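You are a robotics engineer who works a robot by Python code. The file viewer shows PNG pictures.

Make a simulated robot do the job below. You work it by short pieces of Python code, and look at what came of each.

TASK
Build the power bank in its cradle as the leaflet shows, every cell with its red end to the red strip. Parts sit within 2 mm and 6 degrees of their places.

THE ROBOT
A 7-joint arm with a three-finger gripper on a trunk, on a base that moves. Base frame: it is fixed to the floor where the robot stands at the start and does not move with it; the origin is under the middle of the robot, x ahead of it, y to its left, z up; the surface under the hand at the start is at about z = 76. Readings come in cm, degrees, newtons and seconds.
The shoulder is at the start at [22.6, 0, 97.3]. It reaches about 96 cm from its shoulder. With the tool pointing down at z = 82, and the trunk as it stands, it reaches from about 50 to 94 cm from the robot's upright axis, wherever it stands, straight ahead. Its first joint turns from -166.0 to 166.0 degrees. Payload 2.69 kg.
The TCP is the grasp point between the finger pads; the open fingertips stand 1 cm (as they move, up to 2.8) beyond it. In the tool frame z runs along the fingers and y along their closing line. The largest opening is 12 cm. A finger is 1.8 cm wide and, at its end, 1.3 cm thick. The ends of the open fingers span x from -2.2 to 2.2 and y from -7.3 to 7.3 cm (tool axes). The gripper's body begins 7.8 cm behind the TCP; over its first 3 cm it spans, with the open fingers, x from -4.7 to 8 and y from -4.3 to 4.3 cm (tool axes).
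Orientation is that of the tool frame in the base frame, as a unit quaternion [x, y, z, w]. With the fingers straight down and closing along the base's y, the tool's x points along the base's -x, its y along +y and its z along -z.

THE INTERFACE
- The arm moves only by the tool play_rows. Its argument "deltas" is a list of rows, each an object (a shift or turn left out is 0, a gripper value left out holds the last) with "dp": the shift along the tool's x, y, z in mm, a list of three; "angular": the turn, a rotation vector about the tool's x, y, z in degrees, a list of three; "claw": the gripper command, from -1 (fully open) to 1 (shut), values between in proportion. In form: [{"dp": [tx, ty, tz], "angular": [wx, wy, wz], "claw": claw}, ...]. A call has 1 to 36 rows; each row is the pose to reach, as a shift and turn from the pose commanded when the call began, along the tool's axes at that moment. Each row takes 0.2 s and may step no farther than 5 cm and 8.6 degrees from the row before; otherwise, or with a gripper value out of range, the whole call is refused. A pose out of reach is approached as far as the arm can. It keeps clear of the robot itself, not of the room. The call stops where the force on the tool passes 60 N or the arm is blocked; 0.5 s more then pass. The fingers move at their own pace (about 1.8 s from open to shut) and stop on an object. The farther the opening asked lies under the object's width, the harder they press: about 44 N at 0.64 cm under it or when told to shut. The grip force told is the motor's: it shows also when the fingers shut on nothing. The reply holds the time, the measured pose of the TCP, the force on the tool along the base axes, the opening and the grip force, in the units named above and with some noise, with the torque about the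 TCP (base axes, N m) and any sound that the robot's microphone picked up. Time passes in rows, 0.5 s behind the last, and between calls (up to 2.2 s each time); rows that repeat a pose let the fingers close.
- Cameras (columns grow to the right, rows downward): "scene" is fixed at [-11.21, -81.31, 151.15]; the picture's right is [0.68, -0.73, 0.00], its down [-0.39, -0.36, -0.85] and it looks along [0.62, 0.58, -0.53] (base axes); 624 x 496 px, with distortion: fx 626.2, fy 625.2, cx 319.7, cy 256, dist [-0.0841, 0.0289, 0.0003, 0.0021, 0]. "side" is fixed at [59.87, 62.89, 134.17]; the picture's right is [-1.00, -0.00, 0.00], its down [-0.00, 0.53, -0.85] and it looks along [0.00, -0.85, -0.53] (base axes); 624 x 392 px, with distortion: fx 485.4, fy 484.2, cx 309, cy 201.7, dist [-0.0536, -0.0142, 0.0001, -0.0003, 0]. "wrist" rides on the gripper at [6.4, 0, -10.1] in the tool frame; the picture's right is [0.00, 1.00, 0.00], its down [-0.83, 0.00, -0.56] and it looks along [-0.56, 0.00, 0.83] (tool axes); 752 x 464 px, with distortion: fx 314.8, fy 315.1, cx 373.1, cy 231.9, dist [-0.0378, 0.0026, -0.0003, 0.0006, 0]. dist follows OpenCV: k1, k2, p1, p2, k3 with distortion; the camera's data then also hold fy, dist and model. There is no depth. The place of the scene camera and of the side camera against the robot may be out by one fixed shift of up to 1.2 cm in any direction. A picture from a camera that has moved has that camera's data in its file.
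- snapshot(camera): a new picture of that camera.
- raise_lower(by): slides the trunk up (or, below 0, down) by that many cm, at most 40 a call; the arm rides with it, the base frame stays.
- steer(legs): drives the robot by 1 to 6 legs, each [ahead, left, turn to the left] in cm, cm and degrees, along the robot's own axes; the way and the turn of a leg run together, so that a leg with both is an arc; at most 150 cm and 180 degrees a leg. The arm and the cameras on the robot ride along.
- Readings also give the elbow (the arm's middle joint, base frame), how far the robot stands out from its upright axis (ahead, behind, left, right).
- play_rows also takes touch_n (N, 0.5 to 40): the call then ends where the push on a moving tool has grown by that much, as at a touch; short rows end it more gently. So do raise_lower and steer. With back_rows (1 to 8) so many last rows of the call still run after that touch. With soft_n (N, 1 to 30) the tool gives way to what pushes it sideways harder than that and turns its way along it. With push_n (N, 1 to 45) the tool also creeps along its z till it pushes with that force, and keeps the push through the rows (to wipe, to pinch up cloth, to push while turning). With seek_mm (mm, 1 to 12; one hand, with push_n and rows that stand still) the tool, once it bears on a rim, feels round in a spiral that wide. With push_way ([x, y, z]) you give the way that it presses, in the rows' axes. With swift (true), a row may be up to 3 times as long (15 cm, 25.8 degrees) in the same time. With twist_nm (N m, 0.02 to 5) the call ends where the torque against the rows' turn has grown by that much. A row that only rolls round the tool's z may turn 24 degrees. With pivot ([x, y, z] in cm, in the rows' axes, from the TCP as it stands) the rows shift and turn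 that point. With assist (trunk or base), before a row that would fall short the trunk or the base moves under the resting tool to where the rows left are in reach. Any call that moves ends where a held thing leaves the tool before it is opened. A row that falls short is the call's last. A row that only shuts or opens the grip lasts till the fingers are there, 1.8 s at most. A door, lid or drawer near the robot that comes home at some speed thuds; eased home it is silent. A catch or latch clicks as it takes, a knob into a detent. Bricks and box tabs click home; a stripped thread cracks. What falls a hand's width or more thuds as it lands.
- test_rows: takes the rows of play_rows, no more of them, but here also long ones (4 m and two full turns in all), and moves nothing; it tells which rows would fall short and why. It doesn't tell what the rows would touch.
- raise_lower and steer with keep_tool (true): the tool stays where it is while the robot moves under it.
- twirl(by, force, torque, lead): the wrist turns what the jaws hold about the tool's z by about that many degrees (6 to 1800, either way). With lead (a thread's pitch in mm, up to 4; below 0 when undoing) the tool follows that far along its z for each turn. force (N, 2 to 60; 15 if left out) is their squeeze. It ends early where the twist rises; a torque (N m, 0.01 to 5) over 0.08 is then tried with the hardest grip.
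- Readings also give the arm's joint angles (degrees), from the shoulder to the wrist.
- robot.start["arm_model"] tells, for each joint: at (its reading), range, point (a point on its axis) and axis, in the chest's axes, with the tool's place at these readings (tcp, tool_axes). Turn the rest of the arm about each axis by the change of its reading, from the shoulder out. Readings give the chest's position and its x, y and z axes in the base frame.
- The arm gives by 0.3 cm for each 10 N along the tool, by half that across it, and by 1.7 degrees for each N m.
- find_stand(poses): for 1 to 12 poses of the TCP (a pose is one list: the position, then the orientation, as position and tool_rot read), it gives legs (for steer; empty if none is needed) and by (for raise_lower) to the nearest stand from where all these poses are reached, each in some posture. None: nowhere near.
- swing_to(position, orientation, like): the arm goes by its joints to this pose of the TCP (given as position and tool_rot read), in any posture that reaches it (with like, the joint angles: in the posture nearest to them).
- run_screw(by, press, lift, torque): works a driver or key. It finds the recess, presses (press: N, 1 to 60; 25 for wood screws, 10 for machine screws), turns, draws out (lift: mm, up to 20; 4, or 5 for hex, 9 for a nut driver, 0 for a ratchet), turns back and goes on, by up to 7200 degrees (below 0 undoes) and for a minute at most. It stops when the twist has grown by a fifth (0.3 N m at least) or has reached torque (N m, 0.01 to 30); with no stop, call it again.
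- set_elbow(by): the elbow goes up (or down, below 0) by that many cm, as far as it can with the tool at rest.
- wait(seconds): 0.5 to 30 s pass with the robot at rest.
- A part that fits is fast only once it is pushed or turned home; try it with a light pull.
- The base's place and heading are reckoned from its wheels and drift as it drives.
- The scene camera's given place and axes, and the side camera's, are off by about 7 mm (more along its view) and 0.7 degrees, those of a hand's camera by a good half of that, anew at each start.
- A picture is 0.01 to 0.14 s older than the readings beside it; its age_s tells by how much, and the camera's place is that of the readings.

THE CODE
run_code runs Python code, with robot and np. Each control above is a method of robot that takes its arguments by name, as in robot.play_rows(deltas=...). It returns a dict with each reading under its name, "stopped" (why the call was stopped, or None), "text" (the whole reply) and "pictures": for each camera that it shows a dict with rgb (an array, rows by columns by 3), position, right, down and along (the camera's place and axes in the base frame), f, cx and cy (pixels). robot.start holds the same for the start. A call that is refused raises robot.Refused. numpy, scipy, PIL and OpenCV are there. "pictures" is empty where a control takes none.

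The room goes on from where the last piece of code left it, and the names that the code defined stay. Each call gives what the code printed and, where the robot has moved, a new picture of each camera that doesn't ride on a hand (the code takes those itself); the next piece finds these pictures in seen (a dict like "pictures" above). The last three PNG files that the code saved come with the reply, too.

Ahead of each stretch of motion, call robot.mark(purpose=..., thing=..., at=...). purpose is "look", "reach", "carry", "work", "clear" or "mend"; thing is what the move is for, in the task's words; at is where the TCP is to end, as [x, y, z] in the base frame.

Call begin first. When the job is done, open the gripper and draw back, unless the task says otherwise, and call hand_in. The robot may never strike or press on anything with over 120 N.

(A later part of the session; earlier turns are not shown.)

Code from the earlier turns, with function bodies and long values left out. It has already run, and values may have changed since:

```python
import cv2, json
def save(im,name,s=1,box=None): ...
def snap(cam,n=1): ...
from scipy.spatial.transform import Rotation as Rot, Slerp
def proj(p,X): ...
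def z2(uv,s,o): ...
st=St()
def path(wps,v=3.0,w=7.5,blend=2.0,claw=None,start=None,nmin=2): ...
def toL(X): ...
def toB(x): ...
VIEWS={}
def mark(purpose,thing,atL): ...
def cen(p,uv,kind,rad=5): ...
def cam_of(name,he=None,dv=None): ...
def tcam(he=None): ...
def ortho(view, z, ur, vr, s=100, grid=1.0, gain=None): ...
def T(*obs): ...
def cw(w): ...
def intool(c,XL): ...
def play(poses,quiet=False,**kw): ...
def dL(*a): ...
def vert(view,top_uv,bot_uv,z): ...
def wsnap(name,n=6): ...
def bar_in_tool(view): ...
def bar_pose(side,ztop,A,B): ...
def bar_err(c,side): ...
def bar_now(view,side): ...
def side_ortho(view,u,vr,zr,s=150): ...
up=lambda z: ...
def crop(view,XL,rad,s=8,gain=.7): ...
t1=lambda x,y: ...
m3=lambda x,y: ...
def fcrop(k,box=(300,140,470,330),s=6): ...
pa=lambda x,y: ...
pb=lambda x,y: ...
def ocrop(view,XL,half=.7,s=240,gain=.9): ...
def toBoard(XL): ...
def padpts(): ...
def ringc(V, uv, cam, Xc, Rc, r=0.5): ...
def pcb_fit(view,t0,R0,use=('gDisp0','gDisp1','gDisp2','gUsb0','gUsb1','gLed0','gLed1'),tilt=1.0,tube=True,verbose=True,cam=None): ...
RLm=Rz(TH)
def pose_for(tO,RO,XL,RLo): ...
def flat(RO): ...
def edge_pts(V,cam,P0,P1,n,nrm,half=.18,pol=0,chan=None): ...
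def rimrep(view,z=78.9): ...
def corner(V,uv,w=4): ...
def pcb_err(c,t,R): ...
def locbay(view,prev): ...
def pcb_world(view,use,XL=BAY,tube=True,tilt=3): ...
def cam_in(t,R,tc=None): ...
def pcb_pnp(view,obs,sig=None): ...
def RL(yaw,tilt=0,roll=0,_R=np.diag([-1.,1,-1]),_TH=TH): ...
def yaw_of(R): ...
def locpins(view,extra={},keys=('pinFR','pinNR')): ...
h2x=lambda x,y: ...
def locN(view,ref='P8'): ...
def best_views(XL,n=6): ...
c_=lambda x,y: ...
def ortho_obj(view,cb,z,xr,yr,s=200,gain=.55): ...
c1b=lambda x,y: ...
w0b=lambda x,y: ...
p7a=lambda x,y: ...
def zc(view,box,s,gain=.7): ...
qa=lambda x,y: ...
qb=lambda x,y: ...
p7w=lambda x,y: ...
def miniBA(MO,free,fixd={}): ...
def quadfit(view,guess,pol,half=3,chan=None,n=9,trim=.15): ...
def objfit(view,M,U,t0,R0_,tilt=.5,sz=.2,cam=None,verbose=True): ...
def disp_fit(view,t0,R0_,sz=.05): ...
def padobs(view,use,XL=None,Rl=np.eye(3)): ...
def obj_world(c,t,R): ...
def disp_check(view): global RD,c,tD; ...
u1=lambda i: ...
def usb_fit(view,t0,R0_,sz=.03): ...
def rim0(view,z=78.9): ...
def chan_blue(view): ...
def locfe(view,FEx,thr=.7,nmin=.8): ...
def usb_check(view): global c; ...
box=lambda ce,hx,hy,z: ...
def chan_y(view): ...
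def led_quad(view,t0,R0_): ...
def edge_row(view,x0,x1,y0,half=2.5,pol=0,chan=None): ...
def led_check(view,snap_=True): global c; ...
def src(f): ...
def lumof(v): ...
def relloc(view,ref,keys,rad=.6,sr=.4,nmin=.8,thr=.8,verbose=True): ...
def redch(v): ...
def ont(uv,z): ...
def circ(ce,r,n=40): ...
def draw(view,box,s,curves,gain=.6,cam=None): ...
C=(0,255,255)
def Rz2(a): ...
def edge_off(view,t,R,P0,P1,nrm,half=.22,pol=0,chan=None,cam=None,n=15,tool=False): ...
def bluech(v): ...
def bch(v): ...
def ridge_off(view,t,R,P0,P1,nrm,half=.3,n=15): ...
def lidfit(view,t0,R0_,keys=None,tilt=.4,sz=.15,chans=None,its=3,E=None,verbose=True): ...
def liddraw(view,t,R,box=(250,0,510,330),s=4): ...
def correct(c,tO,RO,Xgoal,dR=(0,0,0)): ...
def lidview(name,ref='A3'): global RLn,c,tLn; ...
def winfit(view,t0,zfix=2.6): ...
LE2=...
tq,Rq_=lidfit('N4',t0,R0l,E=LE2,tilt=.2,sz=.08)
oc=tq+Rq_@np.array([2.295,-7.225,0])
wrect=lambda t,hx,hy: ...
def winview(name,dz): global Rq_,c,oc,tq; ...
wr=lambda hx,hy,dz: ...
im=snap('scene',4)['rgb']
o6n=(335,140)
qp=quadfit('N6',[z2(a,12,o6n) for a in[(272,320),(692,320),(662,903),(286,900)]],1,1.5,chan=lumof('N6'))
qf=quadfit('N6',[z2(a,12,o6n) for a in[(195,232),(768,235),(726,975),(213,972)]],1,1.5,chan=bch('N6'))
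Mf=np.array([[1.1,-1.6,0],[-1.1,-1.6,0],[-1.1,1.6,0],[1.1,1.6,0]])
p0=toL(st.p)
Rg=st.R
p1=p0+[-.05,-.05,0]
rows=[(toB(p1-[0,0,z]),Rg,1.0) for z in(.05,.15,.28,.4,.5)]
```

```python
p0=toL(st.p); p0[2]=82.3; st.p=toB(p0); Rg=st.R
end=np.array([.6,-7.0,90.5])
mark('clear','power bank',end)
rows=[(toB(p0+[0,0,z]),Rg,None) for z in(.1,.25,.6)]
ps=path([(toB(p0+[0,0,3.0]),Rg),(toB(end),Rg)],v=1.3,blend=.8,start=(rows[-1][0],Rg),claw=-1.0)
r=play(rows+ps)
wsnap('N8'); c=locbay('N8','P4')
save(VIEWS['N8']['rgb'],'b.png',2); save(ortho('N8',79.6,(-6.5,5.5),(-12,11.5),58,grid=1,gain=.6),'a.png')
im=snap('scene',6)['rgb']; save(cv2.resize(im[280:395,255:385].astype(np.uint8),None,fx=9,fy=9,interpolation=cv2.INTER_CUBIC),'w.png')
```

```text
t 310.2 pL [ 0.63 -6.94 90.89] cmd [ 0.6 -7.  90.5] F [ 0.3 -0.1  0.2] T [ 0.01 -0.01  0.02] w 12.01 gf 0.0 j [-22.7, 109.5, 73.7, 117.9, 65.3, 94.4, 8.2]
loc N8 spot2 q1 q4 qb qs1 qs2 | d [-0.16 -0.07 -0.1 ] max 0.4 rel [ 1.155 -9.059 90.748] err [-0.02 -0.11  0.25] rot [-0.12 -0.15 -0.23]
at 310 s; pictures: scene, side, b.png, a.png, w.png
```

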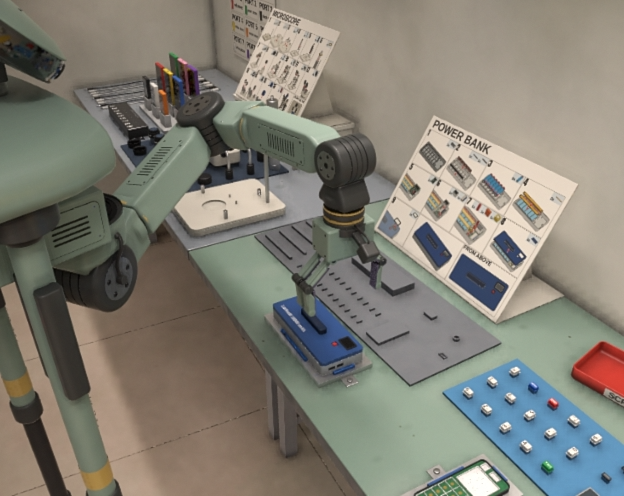

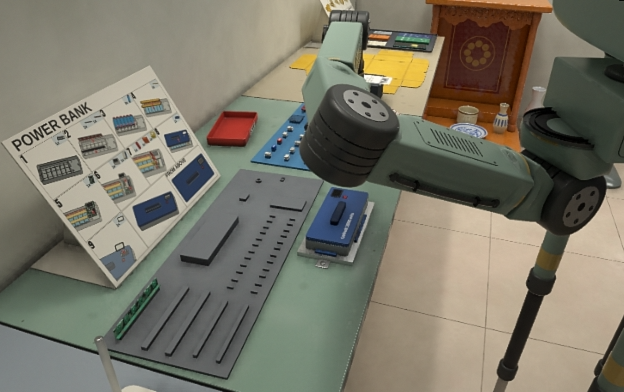

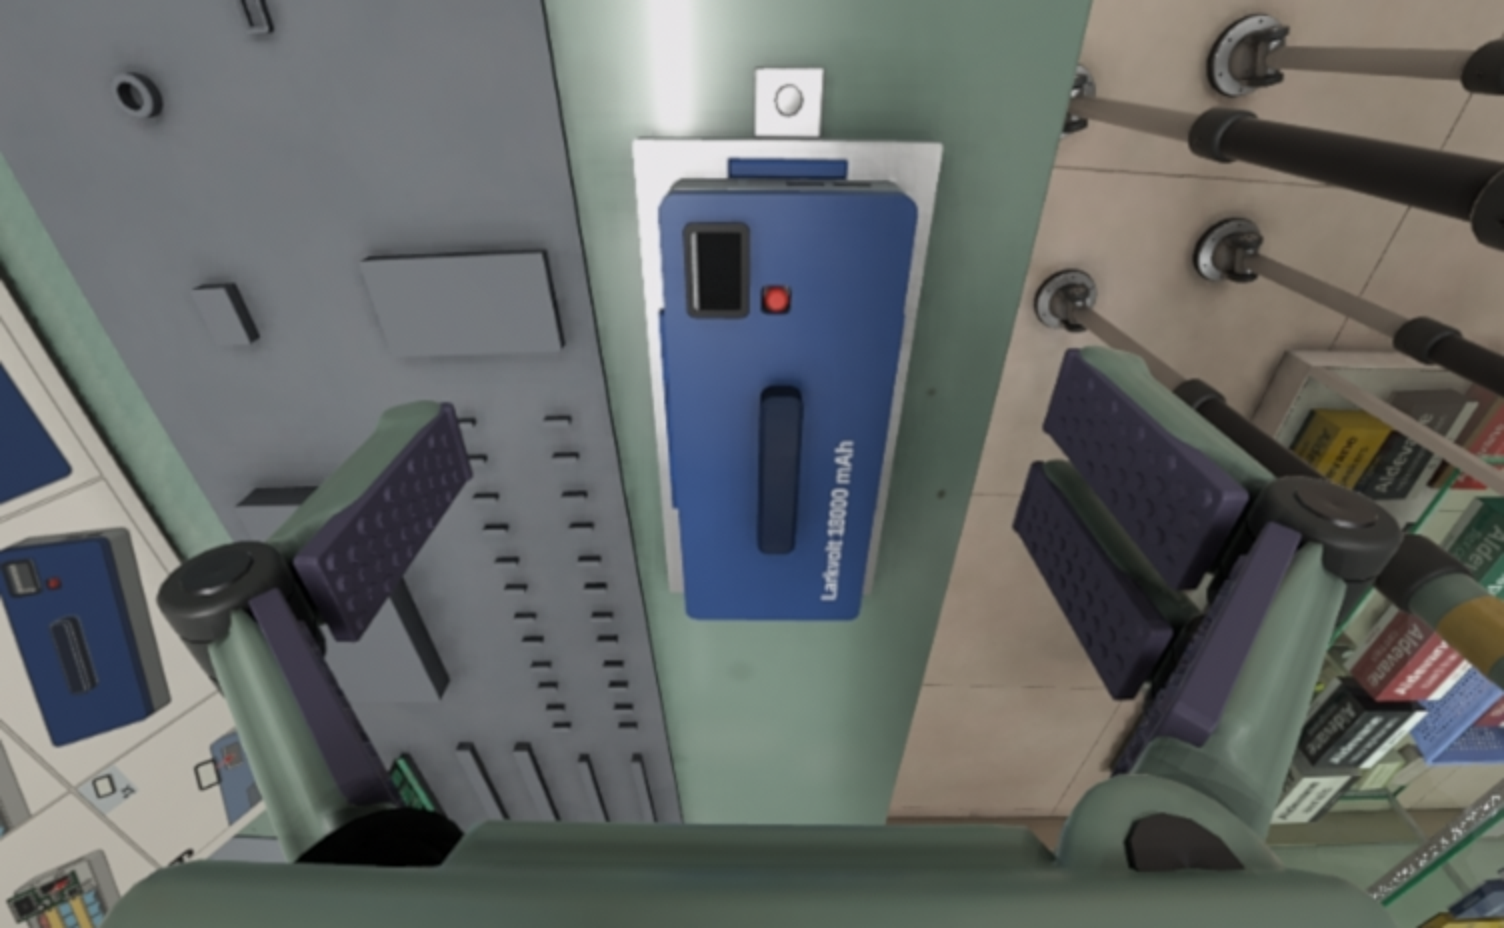

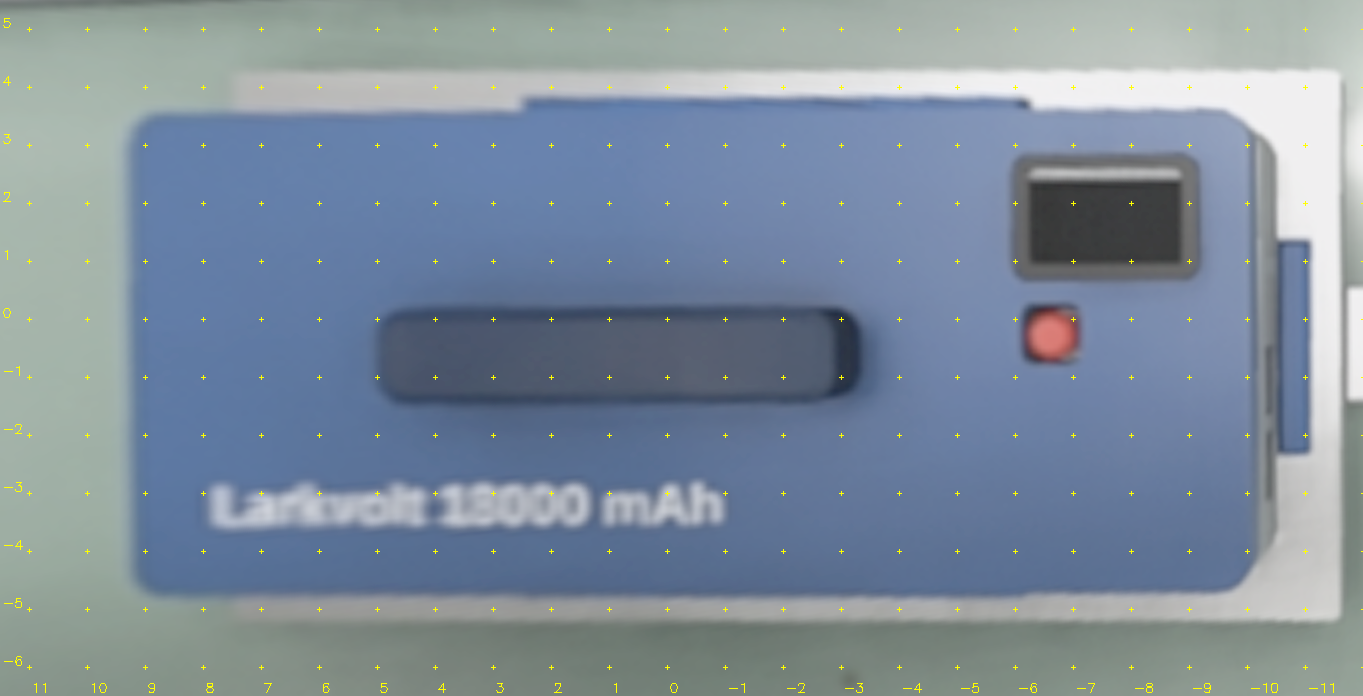

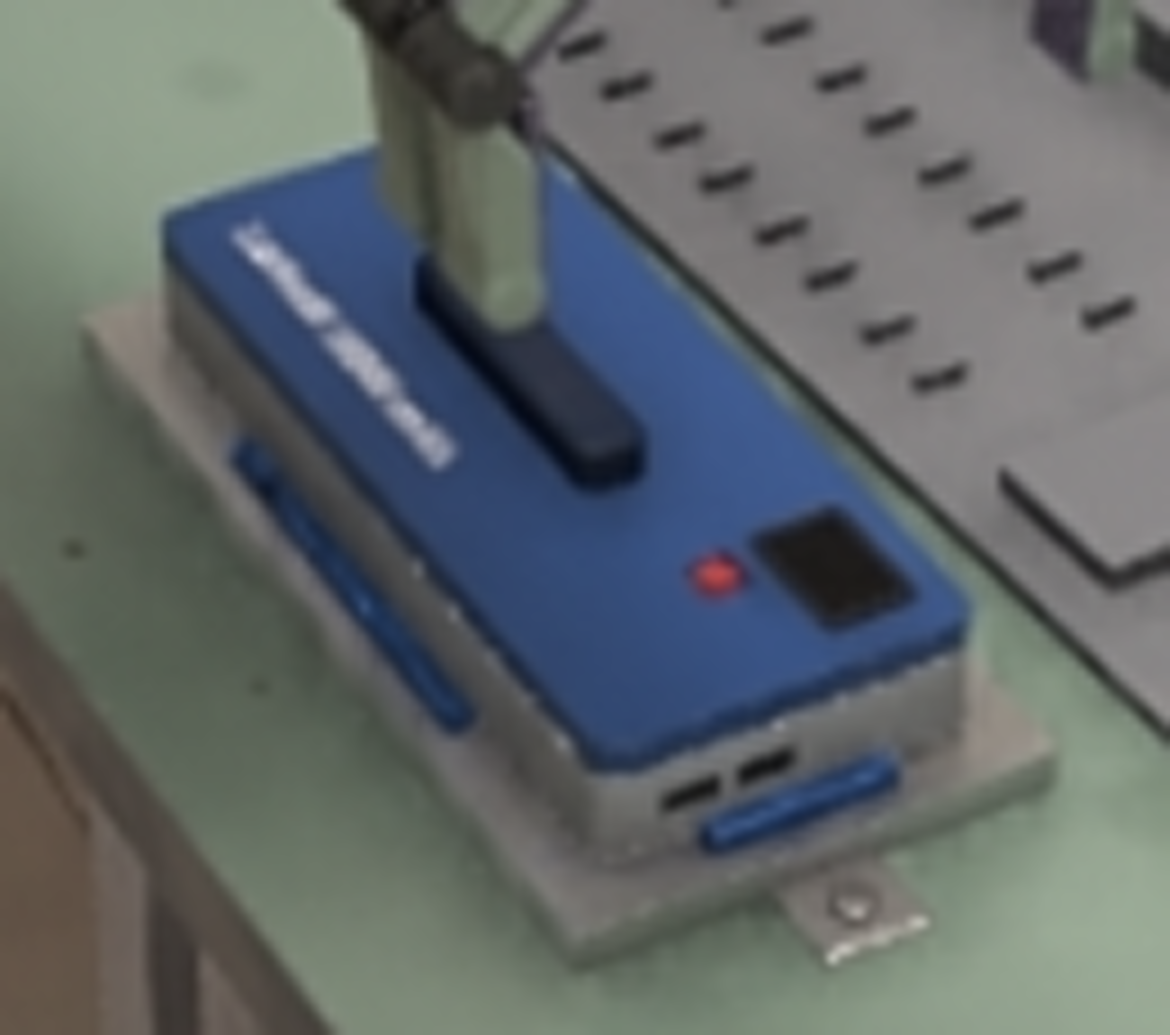

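```python
c=cam_of('N8')
E=dict(LE2); E.pop('wR'); E['e0']=((-3.3,-9.66,-.8),(-1.0,-9.66,-.8),(0,-1,0),'b',-1); E['e00']=((.5,-9.66,-.8),(3.3,-9.66,-.8),(0,-1,0),'b',-1); E['n3']=((-4.18,5,0),(-4.18,8.6,0),(-1,0,0),'b',-1)
t8,R8=lidfit('N8',intool(c,[-.59,-.375,79.6]),c['tR'].T@RLm@Rz2(.2),E=E,tilt=.3,sz=.1)
X,Rw=obj_world(c,t8,R8); print('lid',X.round(2),Rot.from_matrix(Rw).as_rotvec(degrees=True).round(2))
g=proj(tcam(),t8+(np.array([2.295,-7.225,.13])+Mf)@R8.T); q8=quadfit('N8',g,1,1.5,chan=bluech('N8'))
P=(np.array([ont(a,(t8+R8@[2.295,-7.225,.13])[2]) for a in q8])-t8)@R8; print('window centre in lid',P.mean(0).round(2),'size',(P[0]-P[1]).round(2),(P[3]-P[0]).round(2))
b=cen(VIEWS['N8'],h2x(776,299),'red',9); print('button in lid',((ont(b,(t8+R8@[.31,-6.235,0])[2])-t8)@R8).round(2))
print('window top by triangulation',T(('N8',q8[0]),('N7',z2((333,383),10,(315,130)))))
save(np.hstack([zc('A1',(15,45,105,130),7,.6),zc('N8',(325,90,415,175),7,.6)]),'a.png')
```

```text
N8 t [-6.8    1.204 11.13 ] rot vs RLd [-0.17 -0.1  -0.2 ] {'f1': 0.0, 'f3': -0.1, 'n1': 0.3, 'n2': -0.5, 'e1': -0.0, 'e0': -0.1, 'e00': 0.1, 'n3': 0.1}
lid [-0.59 -0.33 79.6 ] [-0.02  0.02  0.17]
window centre in lid [ 2.31 -7.25  0.13] size [2.19 0.   0.01] [ 0.01  3.2  -0.01]
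button in lid [ 0.29 -6.31  0.  ]
window top by triangulation (array([ 2.82, -9.16, 79.66]), np.float64(0.4))
at 310 s; pictures: a.png
```

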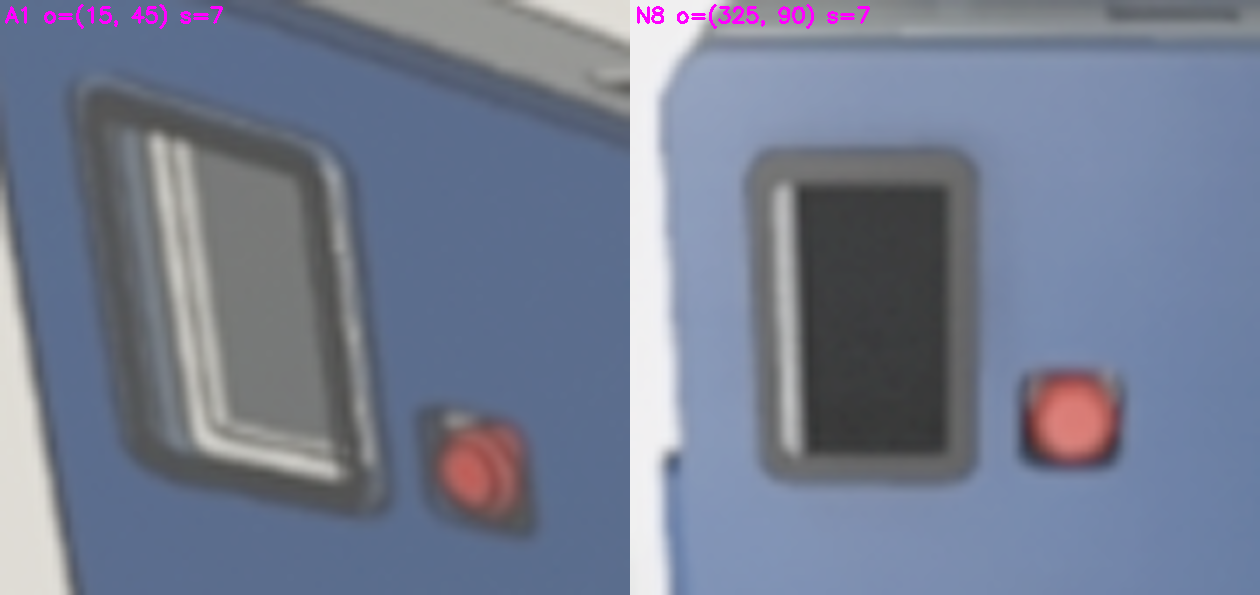

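Request:
hand_in()

```text
Handed in.
```

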